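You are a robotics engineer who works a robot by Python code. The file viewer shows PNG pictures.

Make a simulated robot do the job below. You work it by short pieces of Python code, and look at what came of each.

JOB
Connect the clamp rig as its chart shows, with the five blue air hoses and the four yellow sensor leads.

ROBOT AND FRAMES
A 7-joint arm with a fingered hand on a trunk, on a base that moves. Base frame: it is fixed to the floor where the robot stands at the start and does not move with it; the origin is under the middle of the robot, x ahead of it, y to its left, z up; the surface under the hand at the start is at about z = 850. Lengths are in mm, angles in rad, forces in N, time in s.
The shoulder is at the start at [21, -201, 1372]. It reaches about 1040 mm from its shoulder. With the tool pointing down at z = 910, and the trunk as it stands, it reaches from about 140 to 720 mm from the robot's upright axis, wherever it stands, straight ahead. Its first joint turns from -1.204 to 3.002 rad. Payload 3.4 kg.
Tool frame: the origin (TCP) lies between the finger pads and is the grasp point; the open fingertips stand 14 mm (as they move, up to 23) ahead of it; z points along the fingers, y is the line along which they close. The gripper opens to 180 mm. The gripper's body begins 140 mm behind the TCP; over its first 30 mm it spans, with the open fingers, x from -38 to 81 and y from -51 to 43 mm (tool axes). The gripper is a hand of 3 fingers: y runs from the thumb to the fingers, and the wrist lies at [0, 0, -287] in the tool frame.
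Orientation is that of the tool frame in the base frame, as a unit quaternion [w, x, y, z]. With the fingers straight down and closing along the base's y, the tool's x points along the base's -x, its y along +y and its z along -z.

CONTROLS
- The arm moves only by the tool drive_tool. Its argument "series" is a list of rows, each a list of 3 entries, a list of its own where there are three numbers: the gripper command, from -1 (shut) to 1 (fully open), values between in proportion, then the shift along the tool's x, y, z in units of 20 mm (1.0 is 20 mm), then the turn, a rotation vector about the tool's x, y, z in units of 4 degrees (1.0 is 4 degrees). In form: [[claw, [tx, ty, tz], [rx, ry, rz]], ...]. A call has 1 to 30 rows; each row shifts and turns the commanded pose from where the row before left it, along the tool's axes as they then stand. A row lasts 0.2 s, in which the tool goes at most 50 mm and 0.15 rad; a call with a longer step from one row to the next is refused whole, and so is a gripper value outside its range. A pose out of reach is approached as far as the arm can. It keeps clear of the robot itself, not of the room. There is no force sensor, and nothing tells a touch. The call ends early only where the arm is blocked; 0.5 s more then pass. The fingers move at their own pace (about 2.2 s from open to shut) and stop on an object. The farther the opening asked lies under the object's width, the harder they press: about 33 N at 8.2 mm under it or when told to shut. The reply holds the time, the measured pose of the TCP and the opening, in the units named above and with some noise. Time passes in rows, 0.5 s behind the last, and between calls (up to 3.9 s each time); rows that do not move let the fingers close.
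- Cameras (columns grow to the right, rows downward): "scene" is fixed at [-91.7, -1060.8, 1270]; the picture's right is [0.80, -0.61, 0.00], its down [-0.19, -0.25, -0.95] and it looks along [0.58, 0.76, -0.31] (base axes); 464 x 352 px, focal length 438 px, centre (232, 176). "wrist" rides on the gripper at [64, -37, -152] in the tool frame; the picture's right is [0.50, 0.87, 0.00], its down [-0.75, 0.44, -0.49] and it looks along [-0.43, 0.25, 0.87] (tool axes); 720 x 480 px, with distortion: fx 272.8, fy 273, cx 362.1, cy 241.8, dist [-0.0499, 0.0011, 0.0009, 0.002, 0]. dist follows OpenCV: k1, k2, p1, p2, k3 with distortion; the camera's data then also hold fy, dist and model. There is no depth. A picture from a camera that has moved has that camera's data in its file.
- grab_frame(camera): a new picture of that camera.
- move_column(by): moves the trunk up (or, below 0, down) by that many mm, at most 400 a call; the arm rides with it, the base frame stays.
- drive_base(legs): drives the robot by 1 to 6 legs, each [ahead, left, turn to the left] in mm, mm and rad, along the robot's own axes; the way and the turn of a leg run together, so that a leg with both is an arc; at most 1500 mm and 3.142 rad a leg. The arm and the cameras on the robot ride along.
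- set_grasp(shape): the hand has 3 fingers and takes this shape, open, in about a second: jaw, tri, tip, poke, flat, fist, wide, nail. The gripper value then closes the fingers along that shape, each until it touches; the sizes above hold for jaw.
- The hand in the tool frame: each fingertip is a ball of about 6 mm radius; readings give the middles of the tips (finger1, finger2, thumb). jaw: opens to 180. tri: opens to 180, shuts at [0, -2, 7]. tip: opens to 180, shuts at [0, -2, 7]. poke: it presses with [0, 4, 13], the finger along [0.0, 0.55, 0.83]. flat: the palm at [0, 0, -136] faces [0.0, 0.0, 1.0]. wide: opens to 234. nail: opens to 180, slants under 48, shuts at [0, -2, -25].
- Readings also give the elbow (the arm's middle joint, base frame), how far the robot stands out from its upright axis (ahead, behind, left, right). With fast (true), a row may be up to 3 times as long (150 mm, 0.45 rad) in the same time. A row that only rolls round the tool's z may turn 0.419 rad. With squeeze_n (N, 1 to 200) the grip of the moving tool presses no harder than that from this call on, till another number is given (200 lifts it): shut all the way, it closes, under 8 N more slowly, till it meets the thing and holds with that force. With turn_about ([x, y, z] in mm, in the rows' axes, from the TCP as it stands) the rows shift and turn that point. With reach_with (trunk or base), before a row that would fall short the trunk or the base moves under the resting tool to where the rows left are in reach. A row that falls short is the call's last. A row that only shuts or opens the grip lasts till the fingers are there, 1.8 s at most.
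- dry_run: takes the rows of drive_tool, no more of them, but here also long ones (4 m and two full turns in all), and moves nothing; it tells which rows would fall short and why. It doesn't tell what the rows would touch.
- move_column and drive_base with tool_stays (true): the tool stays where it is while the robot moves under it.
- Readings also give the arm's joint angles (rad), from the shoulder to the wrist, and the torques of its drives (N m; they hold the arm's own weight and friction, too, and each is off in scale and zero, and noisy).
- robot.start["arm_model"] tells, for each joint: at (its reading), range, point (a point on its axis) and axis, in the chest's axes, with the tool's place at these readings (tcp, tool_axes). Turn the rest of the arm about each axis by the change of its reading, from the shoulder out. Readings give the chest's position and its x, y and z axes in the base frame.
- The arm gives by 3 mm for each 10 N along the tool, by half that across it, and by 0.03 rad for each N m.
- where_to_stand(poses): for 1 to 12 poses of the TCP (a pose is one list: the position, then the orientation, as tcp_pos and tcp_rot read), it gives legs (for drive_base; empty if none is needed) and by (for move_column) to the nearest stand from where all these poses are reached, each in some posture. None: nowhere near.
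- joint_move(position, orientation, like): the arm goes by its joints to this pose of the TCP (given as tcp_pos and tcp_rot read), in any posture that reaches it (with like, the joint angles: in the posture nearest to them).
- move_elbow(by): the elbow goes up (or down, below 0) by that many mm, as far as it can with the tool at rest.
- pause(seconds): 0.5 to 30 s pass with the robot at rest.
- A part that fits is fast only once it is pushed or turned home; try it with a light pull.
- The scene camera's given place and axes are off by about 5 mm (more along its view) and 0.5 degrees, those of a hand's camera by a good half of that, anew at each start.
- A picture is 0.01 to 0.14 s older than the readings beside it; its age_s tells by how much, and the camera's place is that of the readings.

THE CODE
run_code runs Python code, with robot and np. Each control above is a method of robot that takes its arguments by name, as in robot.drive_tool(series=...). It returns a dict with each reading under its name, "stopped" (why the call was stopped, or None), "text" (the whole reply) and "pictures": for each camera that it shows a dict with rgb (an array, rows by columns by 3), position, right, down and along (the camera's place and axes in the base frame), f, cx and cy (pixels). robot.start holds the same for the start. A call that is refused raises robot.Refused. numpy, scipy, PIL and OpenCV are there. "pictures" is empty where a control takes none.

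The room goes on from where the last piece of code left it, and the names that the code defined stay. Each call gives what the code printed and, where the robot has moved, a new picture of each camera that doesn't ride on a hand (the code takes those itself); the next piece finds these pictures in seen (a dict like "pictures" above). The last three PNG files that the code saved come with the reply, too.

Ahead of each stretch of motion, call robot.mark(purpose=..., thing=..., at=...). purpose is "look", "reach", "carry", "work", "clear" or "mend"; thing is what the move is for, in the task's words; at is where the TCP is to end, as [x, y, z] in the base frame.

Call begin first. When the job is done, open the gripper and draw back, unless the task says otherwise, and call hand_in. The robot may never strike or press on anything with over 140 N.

Request:
begin()

```text
The code runs in /workdir/runs/start0.
time_s: 0.0
tcp_pos: [323.7, -470.8, 1168.1]
tcp_rot: [0.0, 0.0, 1.0, 0.0]
opening: 179.8
shape: jaw
fingertips: [[82.4, 48.5, 6.2], [-83.2, 48.0, 6.9], [0.3, -96.2, 7.2]]
joint angles: [1.297, 1.765, -1.038, 2.347, 1.787, -1.723, -0.96]
joint torques: [4.57, 4.56, 7.97, -0.99, -0.68, -0.04, -0.09]
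elbow: [-20.2, -581.9, 1403.0]
trunk travel left (down, up): [-477.0, 65.0]
robot x, y, heading: [-0.9, 1.3, 0.003]
stands out: [416.0, 257.0, 238.0, 668.0]
chest position: [0.8, -7.4, 1370.3]
chest axes: [[1.0, 0.0, -0.0032], [0.0, 1.0, 0.006], [0.0032, -0.006, 1.0]]
at 0 s; pictures: scene
```

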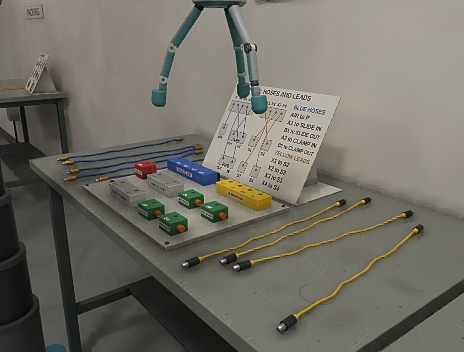

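```python
from PIL import Image
import cv2, json
print({k:v for k,v in robot.start.items() if k not in('pictures',)})
r=robot.grab_frame(camera='wrist')
print(r.keys())
p=r['pictures']['wrist']
print({k:v for k,v in p.items() if k!='rgb'})
Image.fromarray(p['rgb']).resize((1440,960),Image.LANCZOS).save('w0.png')
W0=p
r=robot.grab_frame(camera='scene')
p=r['pictures']['scene'];S0=p
print({k:v for k,v in p.items() if k!='rgb'})
Image.fromarray(p['rgb']).resize((1392,1056),Image.LANCZOS).save('s0.png')
```

```text
{'stopped': None, 'text': 'time_s: 0.0\ntcp_pos: [323.7, -470.8, 1168.1]\ntcp_rot: [0.0, 0.0, 1.0, 0.0]\nopening: 179.8\nshape: jaw\nfingertips: [[82.4, 48.5, 6.2], [-83.2, 48.0, 6.9], [0.3, -96.2, 7.2]]\njoint angles: [1.297, 1.765, -1.038, 2.347, 1.787, -1.723, -0.96]\njoint torques: [4.57, 4.56, 7.97, -0.99, -0.68, -0.04, -0.09]\nelbow: [-20.2, -581.9, 1403.0]\ntrunk travel left (down, up): [-477.0, 65.0]\nrobot x, y, heading: [-0.9, 1.3, 0.003]\nstands out: [416.0, 257.0, 238.0, 668.0]\nchest position: [0.8, -7.4, 1370.3]\nchest axes: [[1.0, 0.0, -0.0032], [0.0, 1.0, 0.006], [0.0032, -0.006, 1.0]]', 'time_s': 0.0, 'tcp_pos': [323.7, -470.8, 1168.1], 'tcp_rot': [0.0, 0.0, 1.0, 0.0], 'opening': 179.8, 'shape': 'jaw', 'fingertips': [[82.4, 48.5, 6.2], [-83.2, 48.0, 6.9], [0.3, -96.2, 7.2]], 'joint angles': [1.297, 1.765, -1.038, 2.347, 1.787, -1.723, -0.96], 'joint torques': [4.57, 4.56, 7.97, -0.99, -0.68, -0.04, -0.09], 'elbow': [-20.2, -581.9, 1403.0], 'trunk travel left (down, up)': [-477.0, 65.0], 'robot x, y, heading': [-0.9, 1.3, 0.003], 'stands out': [416.0, 257.0, 238.0, 668.0], 'chest position': [0.8, -7.4, 1370.3], 'chest axes': [[1.0, 0.0, -0.0032], [0.0, 1.0, 0.006], [0.0032, -0.006, 1.0]], 'arm_model': {'at': [1.29643, 1.76435, -1.03777, 2.34677, 1.78757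, -1.72194, -0.95941], 'range': [[-1.15192, 2.96706], [-0.40143, 2.56563], [-2.56563, 2.56563], [0.03491, 2.51327], [-2.86234, 2.86234], [-2.00713, 2.00713], [-3.00197, 3.00197]], 'point': [[18.7, -117.8, 1.3], [18.7, -192.7, 1.8], [-2.7, -305.9, 8.4], [-22.0, -575.4, 32.4], [87.0, -536.8, 56.3], [320.4, -453.5, 92.5], [320.6, -454.2, 37.5]], 'axis': [[0.0, -1.0, 0.006], [-0.2701, -0.0058, -0.9628], [-0.1853, -0.981, 0.0579], [-0.2474, 0.1036, 0.9634], [0.8086, 0.5699, 0.1464], [0.5746, -0.8183, 0.0123], [0.0036, -0.0125, -0.9999]], 'slides': [False, False, False, False, False, False, False], 'tcp': [321.5, -457.0, -194.7], 'tool_axes': [[-1.0, -0.0008, -0.0036], [-0.0007, 0.9999, -0.0125], [0.0036, -0.0125, -0.9999]]}}
dict_keys(['stopped', 'text', 'taken', 'pictures'])
{'position': array([ 258.8, -509.3, 1322.7]), 'right': array([-0.5002,  0.8659,  0.001 ]), 'down': array([0.7543, 0.4351, 0.4916]), 'along': array([ 0.4253,  0.2466, -0.8709]), 'f': 272.8, 'cx': 362.1, 'cy': 241.8, 'fy': 273.0, 'dist': array([-0.0499,  0.0011,  0.0009,  0.002 ,  0.    ]), 'model': 'radial', 'age_s': 0.038}
{'position': array([  -91.7, -1060.8,  1270. ]), 'right': array([ 0.7958, -0.6056,  0.    ]), 'down': array([-0.1866, -0.2452, -0.9513]), 'along': array([ 0.5761,  0.757 , -0.3082]), 'f': 438.2, 'cx': 232.0, 'cy': 176.0, 'age_s': 0.07}
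at 0 s; pictures: w0.png, s0.png
```

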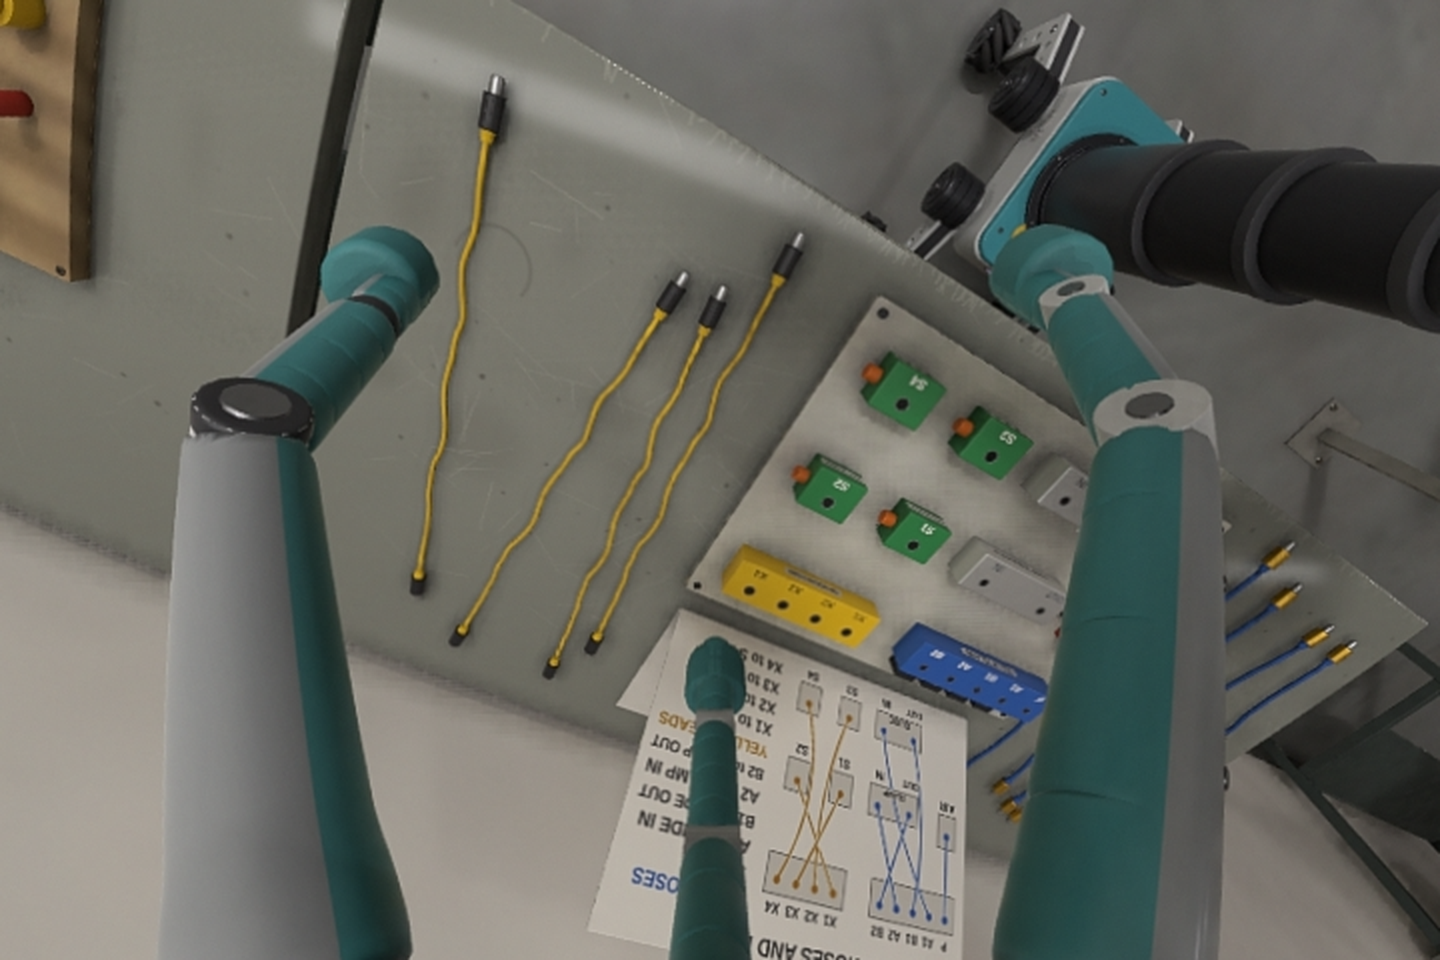

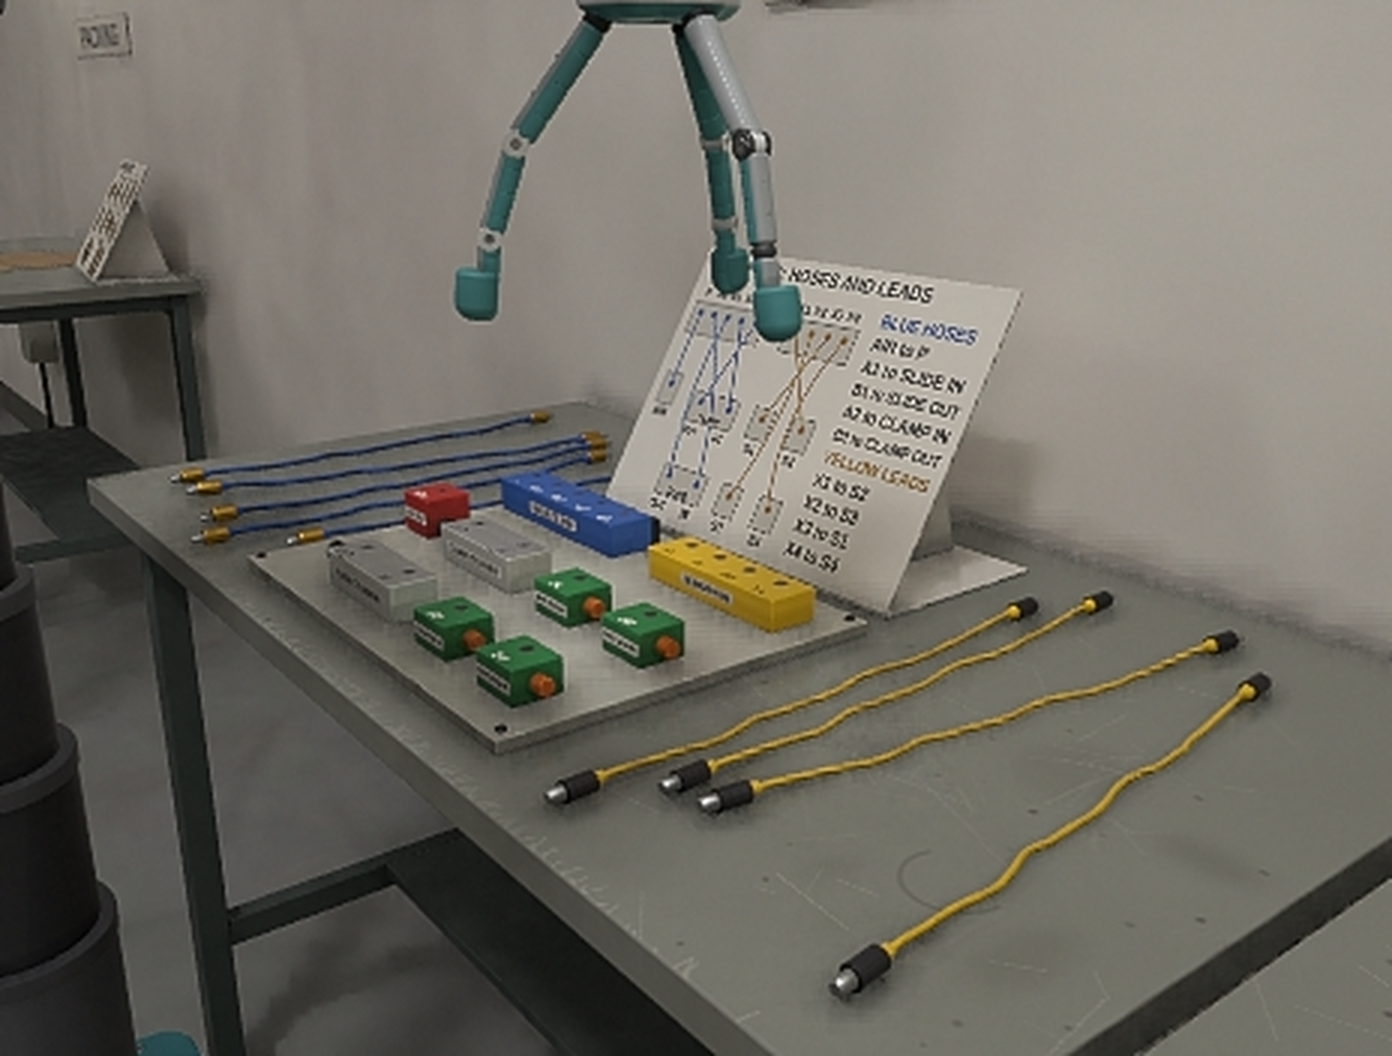

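```python
from scipy.spatial.transform import Rotation as Rot
np.set_printoptions(precision=2,suppress=True,linewidth=160)
def grab(cam,n=1):
    ps=[robot.grab_frame(camera=cam)['pictures'][cam] for i in range(n)]
    p=dict(ps[-1]); p['rgb']=np.mean([q['rgb'].astype(float) for q in ps],0).round().astype(np.uint8)
    for k in('position','right','down','along'): p[k]=np.mean([q[k] for q in ps],0)
    return p
def KD(p):
    K=np.array([[p['f'],0,p['cx']],[0,p.get('fy',p['f']),p['cy']],[0,0,1.]]); D=np.array(p.get('dist',np.zeros(5)),float); return K,D
def CR(p):
    M=np.array([p['right'],p['down'],p['along']],float).T
    u,s,vt=np.linalg.svd(M); return u@vt
def ray(p,u,v):
    K,D=KD(p); x=cv2.undistortPointsIter(np.array([[[u,v]]],float),K,D,None,None,(3,50,1e-9))[0,0]
    d=CR(p)@np.array([x[0],x[1],1]); return d/np.linalg.norm(d)
def onz(p,u,v,z):
    d=ray(p,u,v); o=np.array(p['position']); return o+d*(z-o[2])/d[2]
def proj(p,X):
    K,D=KD(p); X=np.atleast_2d(np.array(X,float)); c=(X-p['position'])@CR(p)
    return cv2.projectPoints(c.reshape(-1,1,3),np.zeros(3),np.zeros(3),K,D)[0].reshape(-1,2)
def tri(*obs):
    A=np.zeros((3,3));b=np.zeros(3);L=[]
    for p,u,v in obs:
        d=ray(p,u,v);o=np.array(p['position']);M=np.eye(3)-np.outer(d,d);A+=M;b+=M@o;L.append((M,o))
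    X=np.linalg.solve(A,b);return X,np.array([np.linalg.norm(M@(X-o)) for M,o in L])
from PIL import ImageDraw
def crop(p,x0,y0,x1,y1,s,name,pts=None,grid=10,gam=1.0):
    a=p['rgb'] if isinstance(p,dict) else p
    x0,y0,x1,y1=[int(round(t)) for t in(x0,y0,x1,y1)]
    if gam!=1: a=(255*(a/255.)**gam).astype(np.uint8)
    im=Image.fromarray(a).crop((x0,y0,x1,y1)).resize(((x1-x0)*s,(y1-y0)*s),Image.BICUBIC)
    d=ImageDraw.Draw(im)
    if grid:
        for x in range(-(-x0//grid)*grid,x1,grid):
            X=(x-x0+.5)*s; d.line([X,0,X,6],fill=(255,255,0)); d.text((X-8,7),str(x),fill=(255,255,0))
        for y in range(-(-y0//grid)*grid,y1,grid):
            Y=(y-y0+.5)*s; d.line([0,Y,6,Y],fill=(255,255,0)); d.text((8,Y-5),str(y),fill=(255,255,0))
    if pts is not None:
        for q in pts:
            X=(q[0]-x0+.5)*s;Y=(q[1]-y0+.5)*s; d.line([X-4,Y,X+4,Y],fill=(255,0,255));d.line([X,Y-4,X,Y+4],fill=(255,0,255))
    if name: im.save(name)
    return im
S0=grab('scene',12);W0=grab('wrist',12)
crop(S0,195,80,345,210,8,'a.png')
crop(S0,50,125,290,260,6,'b.png')
crop(W0,320,110,560,370,5,'c.png',grid=20)
```

```text
at 0 s; pictures: a.png, b.png, c.png
```

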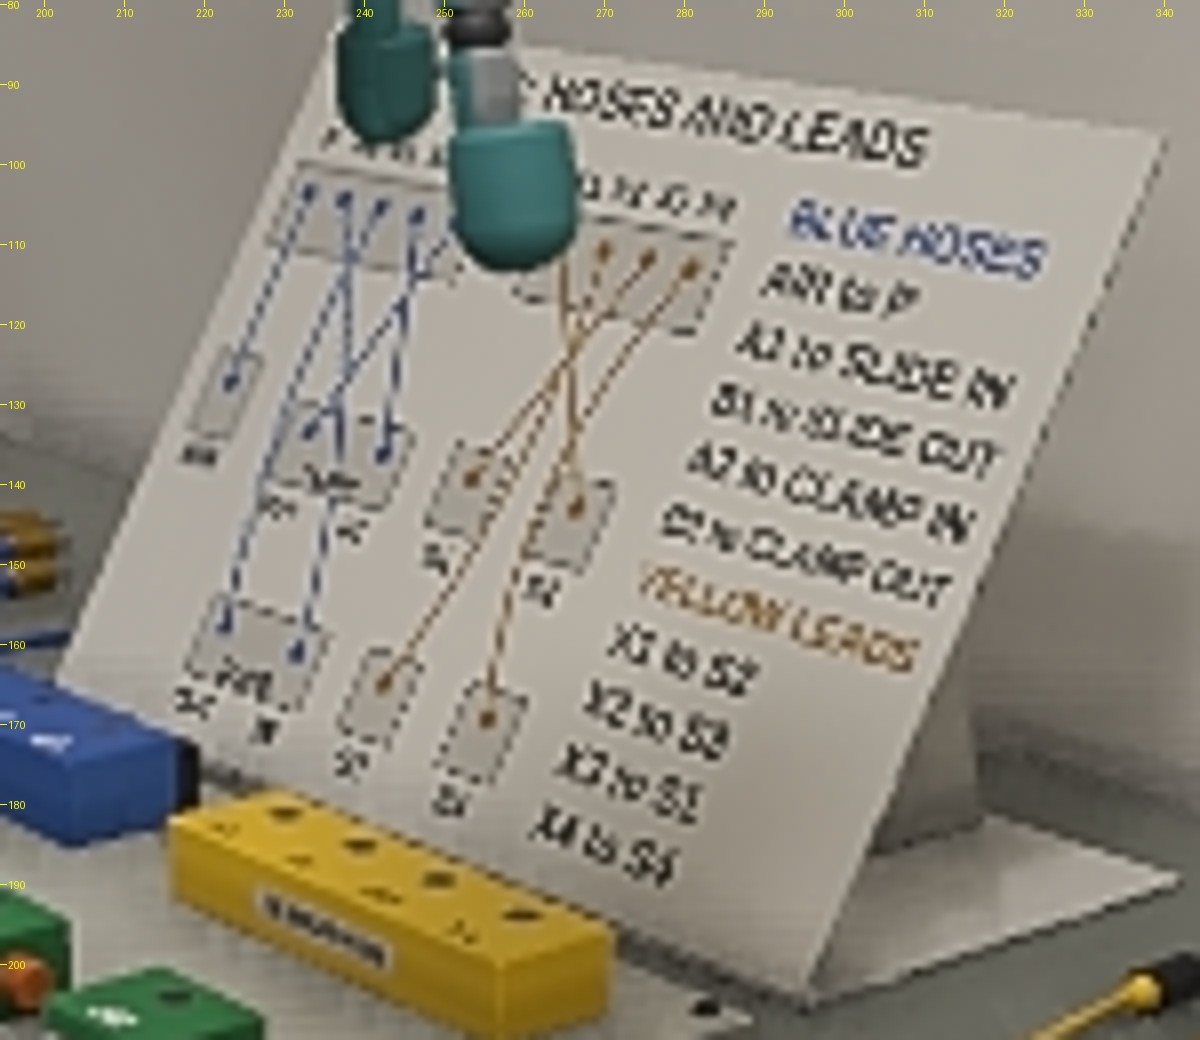

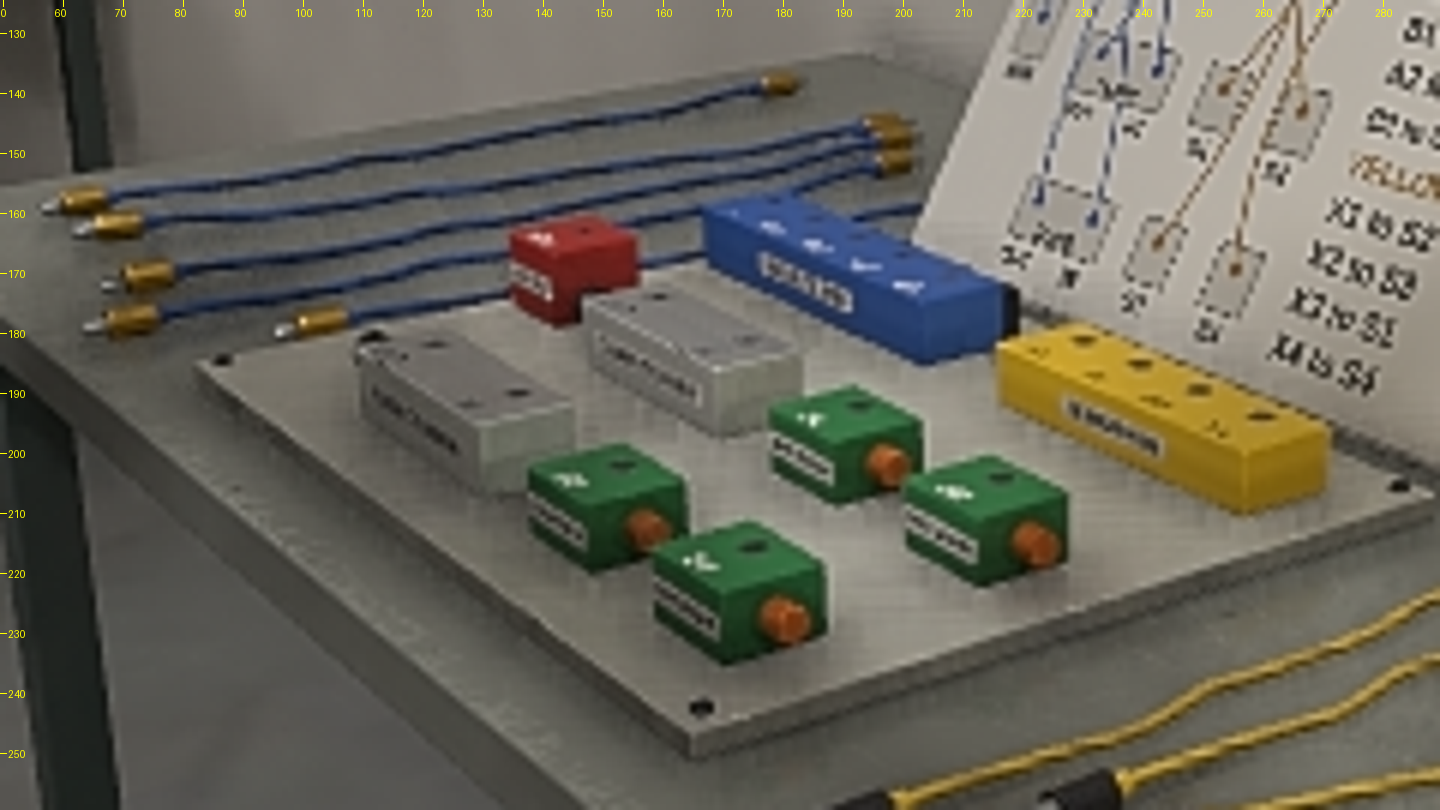

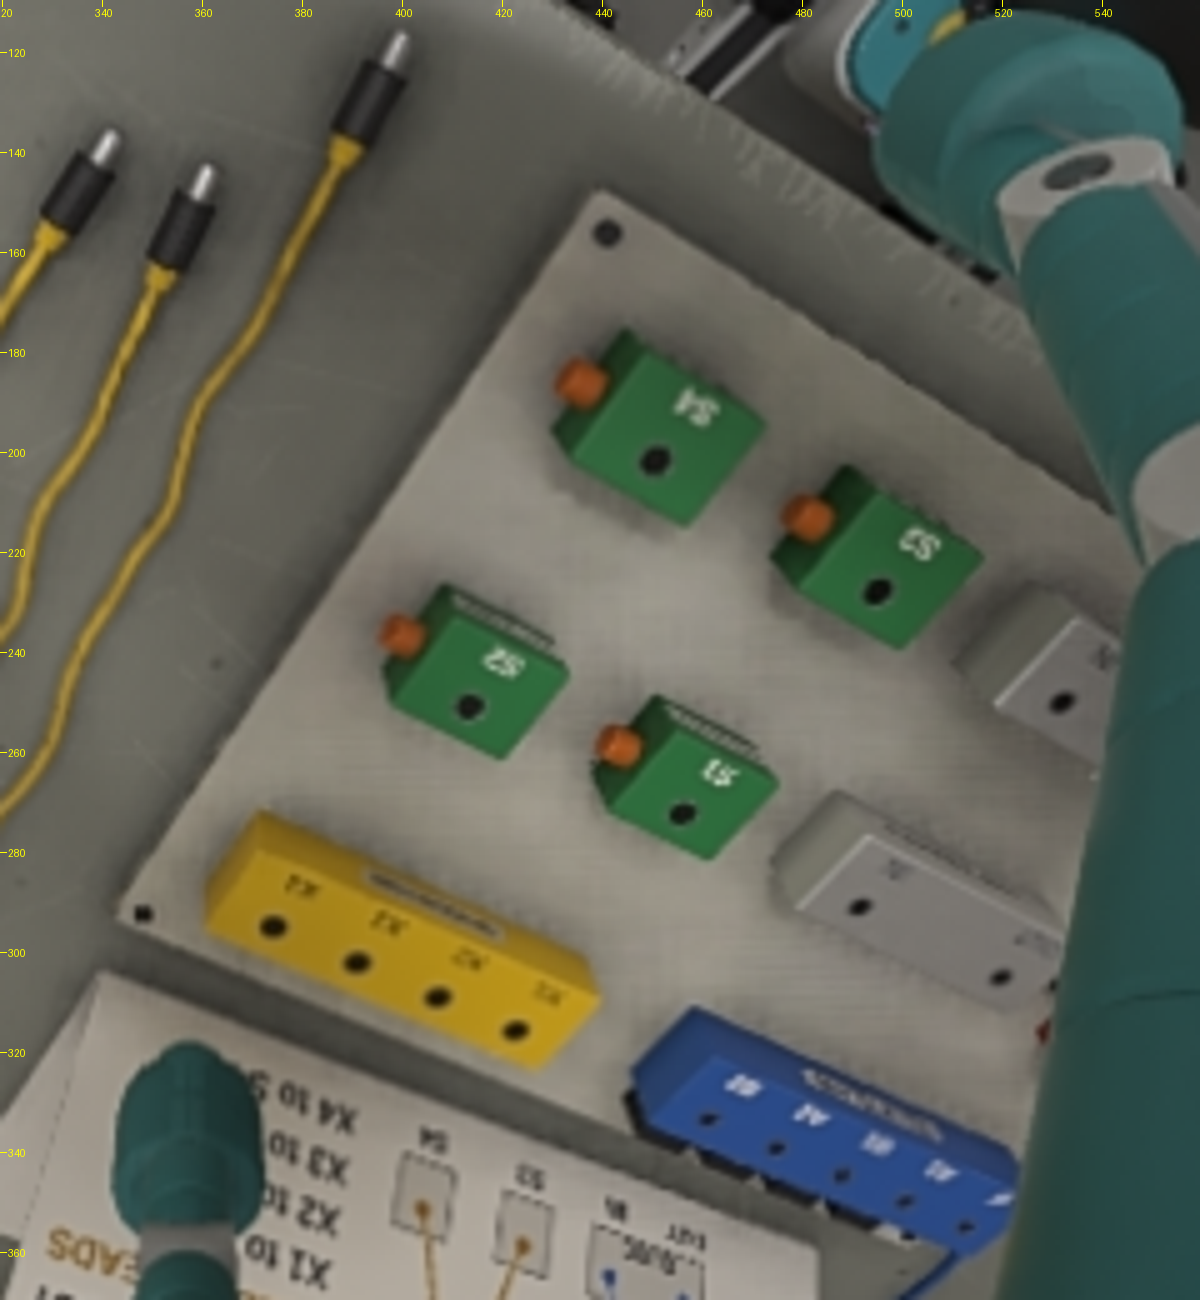

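```python
def blob(p,u,v,r=5,it=3):
    g=p['rgb'].astype(float).max(2)
    for _ in range(it):
        x0=int(round(u));y0=int(round(v))
        yy,xx=np.mgrid[y0-r-1:y0+r+2,x0-r-1:x0+r+2]
        a=g[yy,xx]; d=np.hypot(xx-u,yy-v)
        bg=np.median(a[(d>r-1)&(d<=r+1)]); lo=a[d<=r].min()
        w=np.clip((bg-a)/(bg-lo+1e-6)-.25,0,.6)*(d<=r)
        u=(w*xx).sum()/w.sum();v=(w*yy).sum()/w.sum()
    return u,v
def cw(x,y): return (320+x/5-.5,110+y/5-.5)
def cs(x,y): return (50+x/6-.5,125+y/6-.5)
F={'S4':((655,461),(753,546)),'S3':((877,591),(623,465)),'S2':((469,707),(1001,477)),'S1':((682,813),(858,404)),
'X4':((273,926),(1262,415)),'X3':((357,962),(1199,389)),'X2':((437,997),(1140,363)),'X1':((515,1030),(1083,341)),
'SI':((1062,701),(518,392)),'CI':((860,906),(748,340)),'CO':((1001,976),(656,296)),'B2':((709,1118),(955,270)),
'scr1':((607,233),(701,707)),'scr2':((143,913),(1399,485))}
for k,(a,b) in F.items():
    a=blob(W0,*cw(*a),4);b=blob(S0,*cs(*b),3)
    print(k,np.array(a),np.array(b),*tri((W0,*a),(S0,*b)))
def w2(x,y): return (x/2-.5,y/2-.5)
def s3(x,y): return (x/3-.5,y/3-.5)
for k,a,b in [('Y1n',(788,260),(577,787)),('Y2n',(712,312),(690,777)),('Y3n',(672,296),(733,794)),('Y4n',(493,112),(866,966)),
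 ('Y1f',(594,644),(1024,608)),('Y2f',(551,668),(1099,601)),('Y3f',(458,636),(1224,641)),('Y4f',(418,584),(1256,685)),
 ('chart bl',(679,609),(888,612)),('chart tr',(588,931),(1022,290)),('chart foot',(616,705),(1027,568)),
 ('B5n',(1341,653),(188,476)),('B4n',(1316,637),(208,487)),('B3n',(1285,599),(222,513)),('B2n',(1276,557),(215,536)),('tablecorner',(1428,623),(88,480))]:
    print(k,*tri((W0,*w2(*a)),(S0,*s3(*b))),onz(W0,*w2(*a),858),onz(S0,*s3(*b),858))
crop(W0,225,25,275,85,14,'a.png')
crop(W0,190,270,320,350,9,'b.png')
crop(W0,600,250,700,380,9,'c.png')
```

```text
S4 [450.64 201.69] [175.27 215.66] [ 328.22 -305.54  905.11] [3.31 3.31]
S3 [495.11 227.84] [153.37 202.09] [ 326.53 -210.    906.96] [3.54 3.54]
S2 [413.45 250.85] [216.49 204.18] [ 436.44 -303.11  903.75] [3.52 3.52]
S1 [456.02 272.33] [192.94 191.98] [ 433.98 -207.7   906.38] [3.76 3.76]
X4 [374.19 294.91] [259.91 193.73] [ 560.2  -310.19  902.63] [3.26 3.26]
X3 [390.98 302.09] [249.65 189.19] [ 559.12 -271.7   903.55] [3.8 3.8]
X2 [407.1  309.08] [239.6 185.2] [ 558.34 -232.55  903.54] [3.71 3.71]
X1 [422.7  315.67] [230.44 181.  ] [ 556.68 -195.07  905.18] [4.31 4.31]
SI [531.95 250.06] [135.86 190.  ] [ 324.57 -124.68  912.51] [3.45 3.45]
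CI [491.53 290.97] [174.28 181.22] [ 431.67 -122.39  911.86] [3.98 3.98]
CO [519.7  305.07] [159.32 174.  ] [429.62 -46.69 912.81] [3.9 3.9]
B2 [461.24 333.37] [208.87 169.51] [552.2  -99.75 914.46] [5.85 5.85]
scr1 [441.08 156.25] [166.5 242.5] [ 279.07 -353.84  876.54] [3.03 3.03]
scr2 [348.14 292.44] [283.28 204.57] [ 601.34 -348.82  876.37] [3.94 3.94]
Y1n [ 283.7  -440.75  869.94] [2.61 2.61] [ 282.11 -437.48  858.  ] [ 297.06 -423.86  858.  ]
Y2n [ 347.9  -471.99  868.88] [2.09 2.09] [ 348.21 -469.95  858.  ] [ 361.86 -456.83  858.  ]
Y3n [ 353.37 -506.69  870.29] [3.02 3.02] [ 353.3  -504.92  858.  ] [ 370.17 -490.66  858.  ]
Y4n [ 301.9  -676.33  869.33] [1.87 1.87] [ 301.4  -679.28  858.  ] [ 315.08 -666.01  858.  ]
Y1f [ 746.13 -407.08  866.  ] [3.37 3.37] [ 750.32 -404.09  858.  ] [ 769.16 -392.55  858.  ]
Y2f [ 808.86 -436.29  866.7 ] [2.89 2.89] [ 815.28 -433.87  858.  ] [ 834.38 -421.2   858.  ]
Y3f [ 814.96 -549.73  866.54] [2.46 2.46] [ 821.82 -549.26  858.  ] [ 839.6  -537.73  858.  ]
Y4f [ 759.67 -610.23  866.74] [1.83 1.83] [ 766.78 -611.07  858.  ] [ 781.96 -599.79  858.  ]
chart bl [ 645.93 -347.25  868.1 ] [3.22 3.22] [ 650.92 -342.44  858.  ] [ 669.55 -328.48  858.  ]
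chart tr [ 806.29 -332.93 1117.72] [2.38 2.38] [1485.9  -111.35  858.  ] [2372.37  931.82  858.  ]
chart foot [ 833.12 -339.97  864.04] [2.71 2.71] [ 836.85 -337.07  858.  ] [ 852.5  -327.53  858.  ]
B5n [302.64 379.55 884.08] [2. 2.] [304.   436.03 858.  ] [329.22 470.83 858.  ]
B4n [303.79 315.82 886.14] [2.3 2.3] [305.21 372.9  858.  ] [332.81 410.15 858.  ]
B3n [289.33 229.32 881.39] [2.34 2.34] [289.35 271.95 858.  ] [312.5  301.01 858.  ]
B2n [260.21 163.12 880.63] [2.93 2.93] [258.14 201.59 858.  ] [281.11 227.16 858.  ]
tablecorner [215.91 450.61 878.83] [2.4 2.4] [212.23 500.5  858.  ] [232.32 523.11 858.  ]
at 0 s; pictures: a.png, b.png, c.png
```

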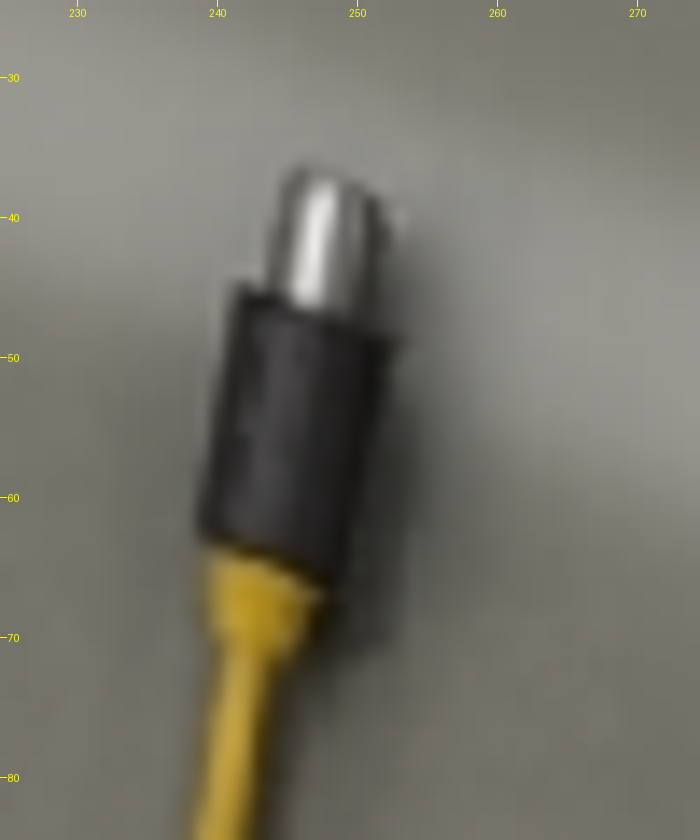

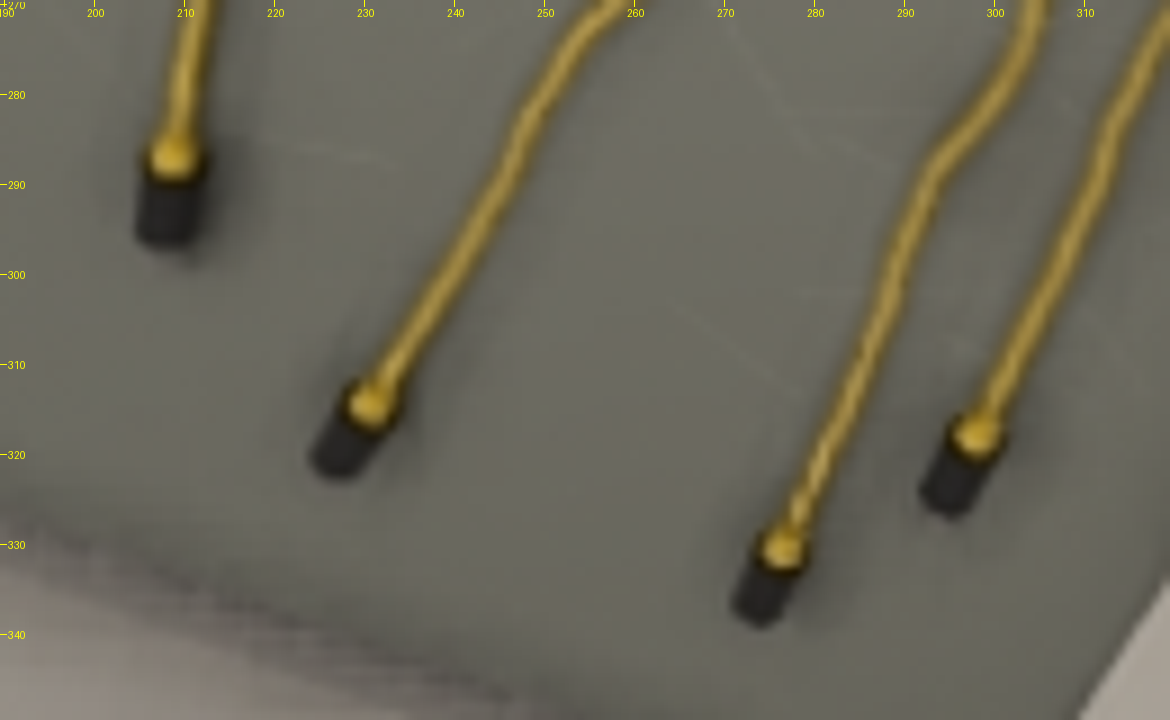

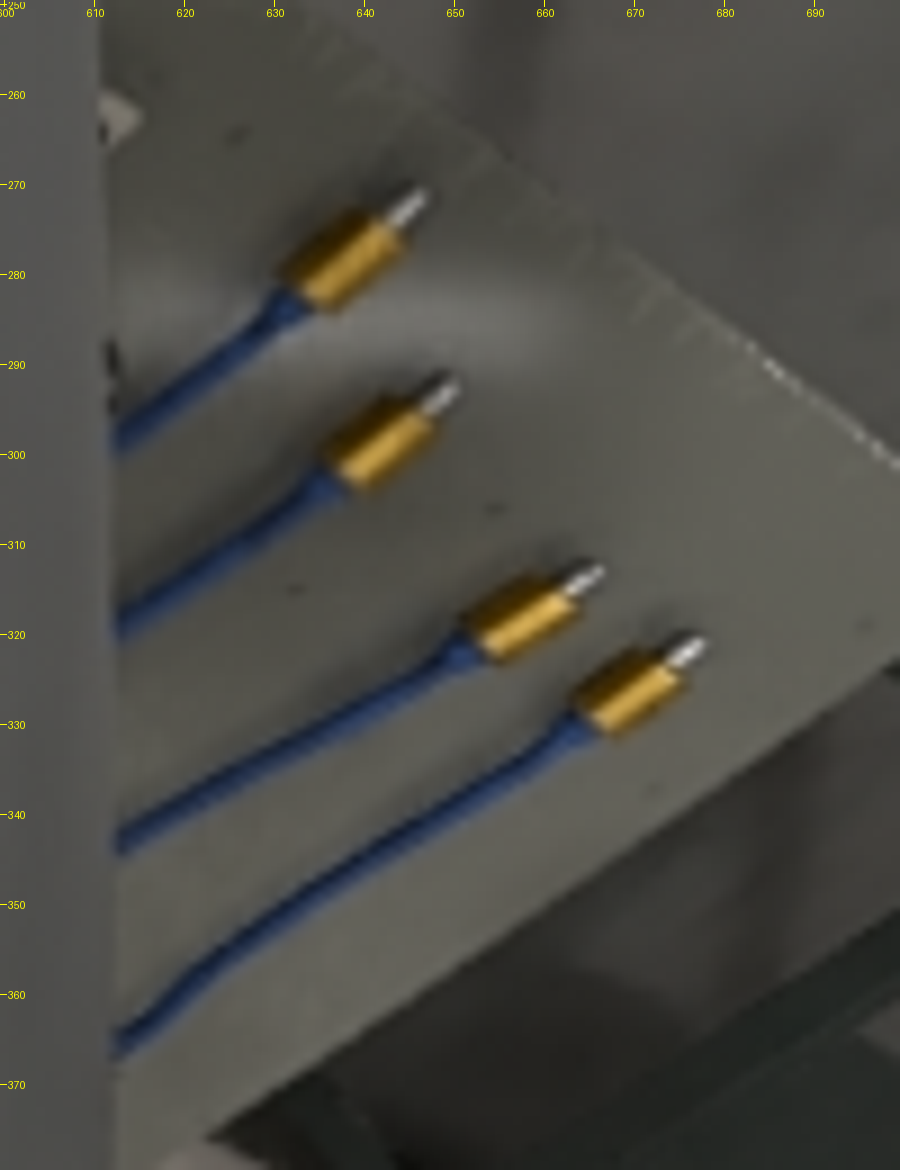

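```python
def Rq(q): return Rot.from_quat([q[1],q[2],q[3],q[0]]).as_matrix()
def qR(R):
    q=Rot.from_matrix(R).as_quat(); return [float(q[3]),float(q[0]),float(q[1]),float(q[2])]
st=robot.start
T0=np.array(st['tcp_pos']);R0=Rq(st['tcp_rot'])
tips=np.array(st['fingertips'])@R0.T+T0
print(proj(S0,tips),proj(W0,tips))
print((W0['position']-T0)@R0, R0.T@CR(W0))
crop(S0,140,0,280,120,9,'a.png',pts=proj(S0,tips))
a=crop(W0,130,100,240,240,6,None,pts=proj(W0,tips));b=crop(W0,480,100,620,240,6,None,pts=proj(W0,tips))
im=Image.new('RGB',(a.width+b.width,a.height));im.paste(a,(0,0));im.paste(b,(a.width,0));im.save('b.png')
crop(W0,320,300,400,480,6,'c.png',pts=proj(W0,tips))
```

```text
[[156.75 104.32]
 [237.67  96.4 ]
 [253.2  111.77]] [[508.1  147.37]
 [362.96 326.37]
 [219.86 145.18]]
[  64.9  -38.5 -154.6] [[ 0.5  -0.75 -0.43]
 [ 0.87  0.44  0.25]
 [-0.   -0.49  0.87]]
at 0 s; pictures: a.png, b.png, c.png
```

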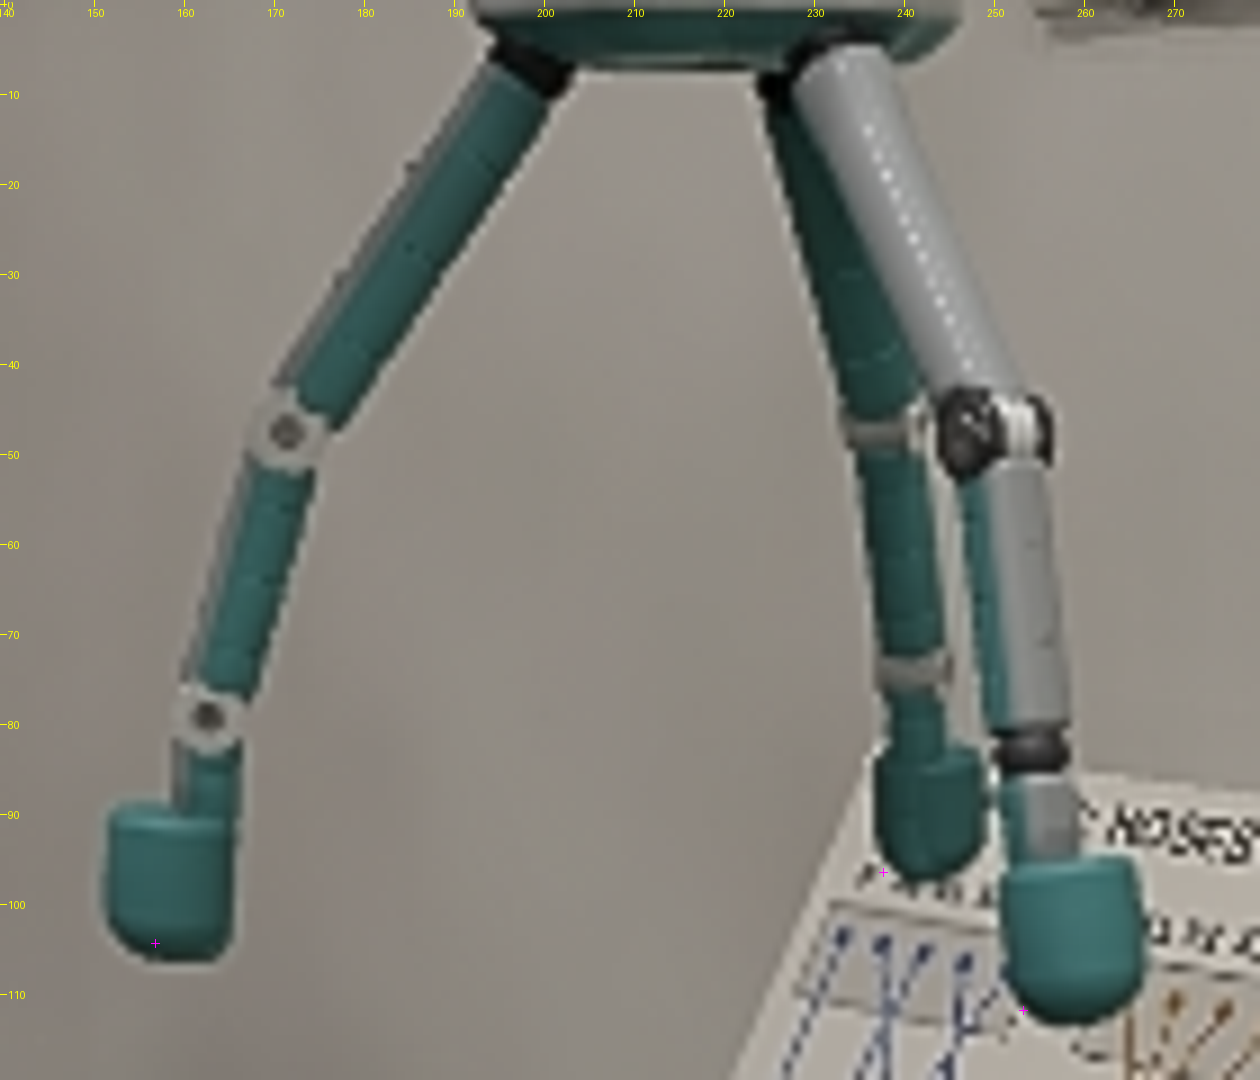

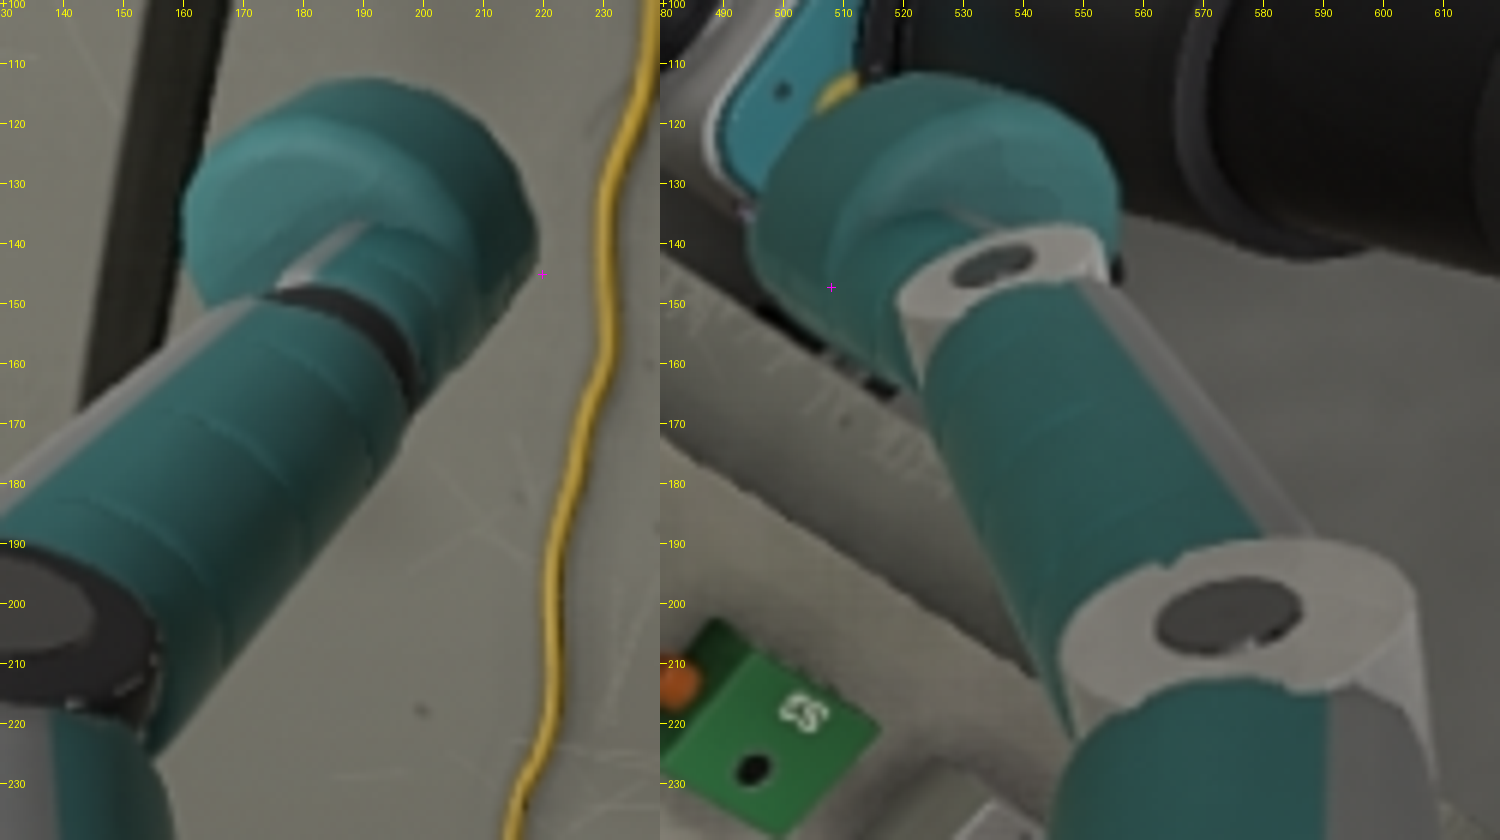

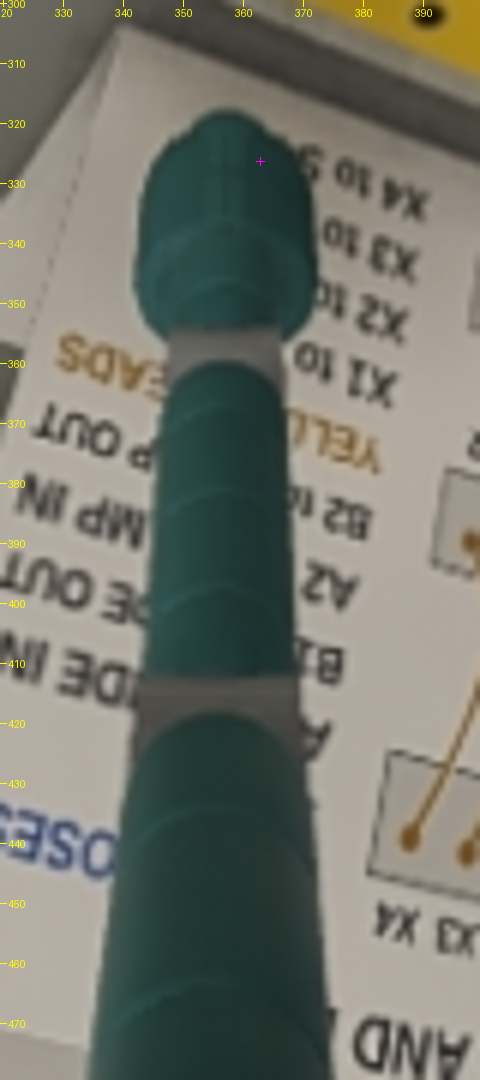

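```python
import time
for i in range(4):
    r=robot.grab_frame(camera='wrist');p=r['pictures']['wrist'];print(p['position'],p['right']*100,p['along']*100,r['taken'])
print(r['text'])
AM=st['arm_model']
A_at=np.array(AM['at']);A_pt=np.array(AM['point']);A_ax=np.array(AM['axis']);A_ax/=np.linalg.norm(A_ax,axis=1)[:,None];A_rg=np.array(AM['range'])
A_tcp=np.array(AM['tcp']);A_R=np.array(AM['tool_axes']).T
u_,s_,v_=np.linalg.svd(A_R);A_R=u_@v_
def rv(v): return Rot.from_rotvec(v).as_matrix()
def fk(q,cp,cR):
    R=cR.copy();t=np.array(cp,float);P=[];Ax=[]
    for i in range(7):
        P.append(R@A_pt[i]+t);Ax.append(R@A_ax[i])
        Ri=rv(A_ax[i]*(q[i]-A_at[i])); t=t+R@(A_pt[i]-Ri@A_pt[i]);R=R@Ri
    return R@A_tcp+t,R@A_R,np.array(P),np.array(Ax)
cp0=np.array(st['chest position']);cR0=np.array(st['chest axes']).T
x,R,P,Ax=fk(st['joint angles'],cp0,cR0);print(x,R,P)
print(robot.dry_run(series=[[1,[0,0,1],[0,0,0]]])) 
```

```text
[ 258.8 -509.3 1322.7] [-50.02  86.59   0.1 ] [ 42.53  24.66 -87.09] 
[ 258.8 -509.3 1322.7] [-50.02  86.59   0.1 ] [ 42.53  24.66 -87.09] 
[ 258.8 -509.3 1322.7] [-50.02  86.59   0.1 ] [ 42.53  24.66 -87.09] 
[ 258.8 -509.3 1322.7] [-50.02  86.59   0.1 ] [ 42.53  24.66 -87.09] 
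taken
[ 321.38 -463.7  1171.99] [[-1.   -0.    0.  ]
 [-0.    1.   -0.01]
 [-0.   -0.01 -1.  ]] [[  19.5  -125.21 1370.83]
 [  19.51 -200.11 1370.88]
 [  -1.95 -313.34 1376.88]
 [ -21.35 -582.96 1399.36]
 [  87.73 -544.55 1423.17]
 [ 321.27 -461.56 1459.22]
 [ 321.28 -462.   1404.21]]
{'stopped': None, 'text': 'every row is in reach\nfingertips at the last pose, as now bent (base frame): [[240.0, -422.0, 1143.0], [406.0, -422.0, 1143.0], [323.0, -566.0, 1143.0]]', 'every row is in reach': '', 'fingertips at the last pose, as now bent (base frame)': [[240.0, -422.0, 1143.0], [406.0, -422.0, 1143.0], [323.0, -566.0, 1143.0]], 'pictures': {}}
at 0 s; pictures: scene
```

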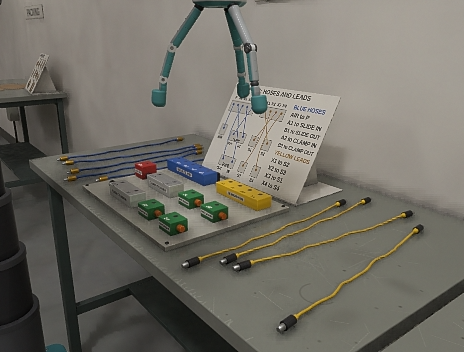

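```python
from scipy.optimize import least_squares
UP=np.array([0,0,1.])
def unit(v): v=np.array(v,float); return v/np.linalg.norm(v)
FANG={'thumb':-90,'f1':30,'f2':150}
def frame(z,t,top):
    z=unit(z);t=unit(t-z*(t@z));a=np.radians(FANG[top]);s=np.cross(z,t)
    x=t*np.cos(a)-s*np.sin(a);y=t*np.sin(a)+s*np.cos(a)
    return np.array([x,y,z]).T
def pickR(az,th,top):
    d=np.array([np.cos(np.radians(az)),np.sin(np.radians(az)),0]);th=np.radians(th)
    return frame(d*np.cos(th)-UP*np.sin(th),UP if th<1.5 else d,top)
def insR(az,ph,top):  # top finger towards azimuth az, hand leans to that side
    h=np.array([np.cos(np.radians(az)),np.sin(np.radians(az)),0]);ph=np.radians(ph)
    return frame(-UP*np.cos(ph)-h*np.sin(ph),h,top)
def ik(x,R,cp,cR,q0,w=0.02):
    mid=A_rg.mean(1);half=(A_rg[:,1]-A_rg[:,0])/2
    def f(q):
        a,b,_,_=fk(q,cp,cR);return np.r_[(a-x)/10,Rot.from_matrix(b@R.T).as_rotvec()*30,w*(q-q0),0.1*((q-mid)/half)**4]
    s=least_squares(f,np.clip(q0,A_rg[:,0]+.03,A_rg[:,1]-.03),bounds=(A_rg[:,0]+.02,A_rg[:,1]-.02))
    a,b,P,_=fk(s.x,cp,cR);return s.x,np.linalg.norm(a-x),np.degrees(Rot.from_matrix(b@R.T).magnitude()),P
q0=np.array(st['joint angles'])
for name,X,az in[('Y1n',[284,-441,865],185),('Y4n',[302,-676,865],190),('Y1f',[746,-407,865],5),('Y3f',[815,-550,865],-5)]:
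  for th in(30,45):
    for dz in(0,-150):
      for top in('thumb','f1'):
        q,e,ea,P=ik(np.array(X,float),pickR(az,th,top),cp0+[0,0,dz],cR0,q0)
        print(name,th,dz,top,q,round(e,1),round(ea,1),P[3].round(),P[5].round())
```

```text
Y1n 30 0 thumb [ 1.25  0.85 -2.05  1.33  1.92 -1.8   0.35] 0.0 0.0 [ 277. -469. 1270.] [ 532. -419. 1009.]
Y1n 30 0 f1 [ 1.25  0.85 -2.04  1.33  1.92 -1.81 -1.74] 0.0 0.0 [ 276. -470. 1269.] [ 532. -419. 1009.]
Y1n 30 -150 thumb [ 1.68  1.   -2.23  1.65  2.08 -1.94  0.48] 0.0 0.0 [ 250. -510. 1226.] [ 532. -419. 1009.]
Y1n 30 -150 f1 [ 1.68  1.   -2.22  1.65  2.08 -1.94 -1.62] 0.0 0.0 [ 249. -511. 1225.] [ 532. -419. 1009.]
Y1n 45 0 thumb [ 1.23  1.08 -1.87  1.66  1.73 -1.67  0.49] 0.0 0.0 [ 212. -525. 1291.] [ 486. -423. 1068.]
Y1n 45 0 f1 [ 1.22  1.08 -1.87  1.66  1.72 -1.68 -1.61] 0.0 0.0 [ 211. -526. 1291.] [ 486. -423. 1068.]
Y1n 45 -150 thumb [ 1.69  1.22 -2.05  1.89  1.91 -1.87  0.57] 0.0 0.0 [ 178. -552. 1224.] [ 486. -423. 1068.]
Y1n 45 -150 f1 [ 1.68  1.22 -2.05  1.89  1.91 -1.87 -1.52] 0.0 0.0 [ 178. -552. 1223.] [ 486. -423. 1068.]
Y4n 30 0 thumb [ 1.01  0.67 -1.91  0.35  1.57 -1.82 -0.49] 9.5 1.7 [ 284. -416. 1190.] [ 536. -622. 1018.]
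Y4n 30 0 f1 [ 1.01  0.67 -1.91  0.35  1.57 -1.82 -2.58] 9.6 1.7 [ 284. -416. 1190.] [ 536. -622. 1018.]
Y4n 30 -150 thumb [ 1.51  1.   -2.22  1.01  1.71 -1.99 -0.25] 0.0 0.0 [ 249. -509. 1186.] [ 547. -633. 1009.]
Y4n 30 -150 f1 [ 1.5   1.   -2.22  1.01  1.7  -1.99 -2.34] 0.0 0.0 [ 248. -509. 1185.] [ 547. -633. 1009.]
Y4n 45 0 thumb [ 1.13  1.03 -1.82  0.96  1.56 -1.69 -0.22] 0.0 0.0 [ 218. -514. 1267.] [ 502. -641. 1068.]
Y4n 45 0 f1 [ 1.13  1.03 -1.82  0.96  1.56 -1.69 -2.32] 0.0 0.0 [ 219. -514. 1267.] [ 502. -641. 1068.]
Y4n 45 -150 thumb [ 1.6   1.24 -2.05  1.3   1.6  -1.91 -0.13] 0.0 0.0 [ 173. -554. 1209.] [ 502. -641. 1068.]
Y4n 45 -150 f1 [ 1.6   1.24 -2.05  1.3   1.6  -1.91 -2.23] 0.0 0.0 [ 173. -554. 1209.] [ 502. -641. 1068.]
Y1f 30 0 thumb [ 0.9   0.95 -1.55  1.04 -1.47 -0.13 -0.17] 0.0 0.0 [ 216. -495. 1216.] [ 498. -429. 1009.]
Y1f 30 0 f1 [ 1.31  0.89 -2.07  1.33  2.72  0.38  0.13] 0.0 0.0 [ 269. -482. 1288.] [ 498. -429. 1009.]
Y1f 30 -150 thumb [ 0.85  1.15 -1.33  1.59  0.09 -0.37 -1.79] 0.0 0.0 [ 165. -538. 1103.] [ 498. -429. 1009.]
Y1f 30 -150 f1 [ 1.88  0.93 -2.55  1.61  2.84  0.39  0.23] 5.5 2.5 [ 261. -497. 1269.] [ 496. -440.  996.]
Y1f 45 0 thumb [ 0.99  0.96 -1.63  1.32  0.47 -0.33 -2.04] 0.0 0.0 [ 225. -496. 1233.] [ 544. -425. 1068.]
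Y1f 45 0 f1 [ 0.41  0.54 -0.3   1.34  0.56 -0.84  1.11] 0.0 0.0 [ 180. -388. 1074.] [ 544. -425. 1068.]
Y1f 45 -150 thumb [ 1.24  1.12 -1.63  1.64  0.79 -0.59 -2.28] 0.0 0.0 [ 204. -533. 1156.] [ 544. -425. 1068.]
Y1f 45 -150 f1 [ 0.55  0.81 -0.49  1.63  0.7  -1.02  1.38] 0.0 0.0 [ 186. -469. 1000.] [ 544. -425. 1068.]
Y3f 30 0 thumb [ 0.77  0.67 -1.13  0.58  0.18  0.07 -2.05] 0.0 0.0 [ 252. -417. 1152.] [ 567. -528. 1009.]
Y3f 30 0 f1 [ 1.15  0.73 -1.85  0.73  2.36  0.1   0.51] 0.0 0.0 [ 295. -435. 1236.] [ 567. -528. 1009.]
Y3f 30 -150 thumb [ 1.06  1.03 -1.5   1.14  0.34 -0.2  -1.9 ] 0.0 0.0 [ 218. -513. 1111.] [ 567. -528. 1009.]
Y3f 30 -150 f1 [ 0.59  0.56 -0.09  1.19  0.58 -0.73  0.99] 0.0 0.0 [ 227. -402.  965.] [ 567. -528. 1009.]
Y3f 45 0 thumb [ 1.12  0.71 -1.67  0.69  1.51 -0.27 -2.95] 0.0 0.0 [ 300. -426. 1231.] [ 613. -532. 1068.]
Y3f 45 0 f1 [ 0.89  0.62 -0.86  0.64  1.06 -0.51  1.02] 0.0 0.0 [ 287. -404. 1182.] [ 613. -532. 1068.]
Y3f 45 -150 thumb [ 1.38  0.96 -1.76  1.13  1.22 -0.47 -2.6 ] 0.0 0.0 [ 260. -497. 1167.] [ 613. -532. 1068.]
Y3f 45 -150 f1 [ 0.89  0.81 -0.73  1.09  0.88 -0.83  1.26] 0.0 0.0 [ 252. -464. 1061.] [ 613. -532. 1068.]
at 0 s; pictures: none, as the robot has not moved
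```

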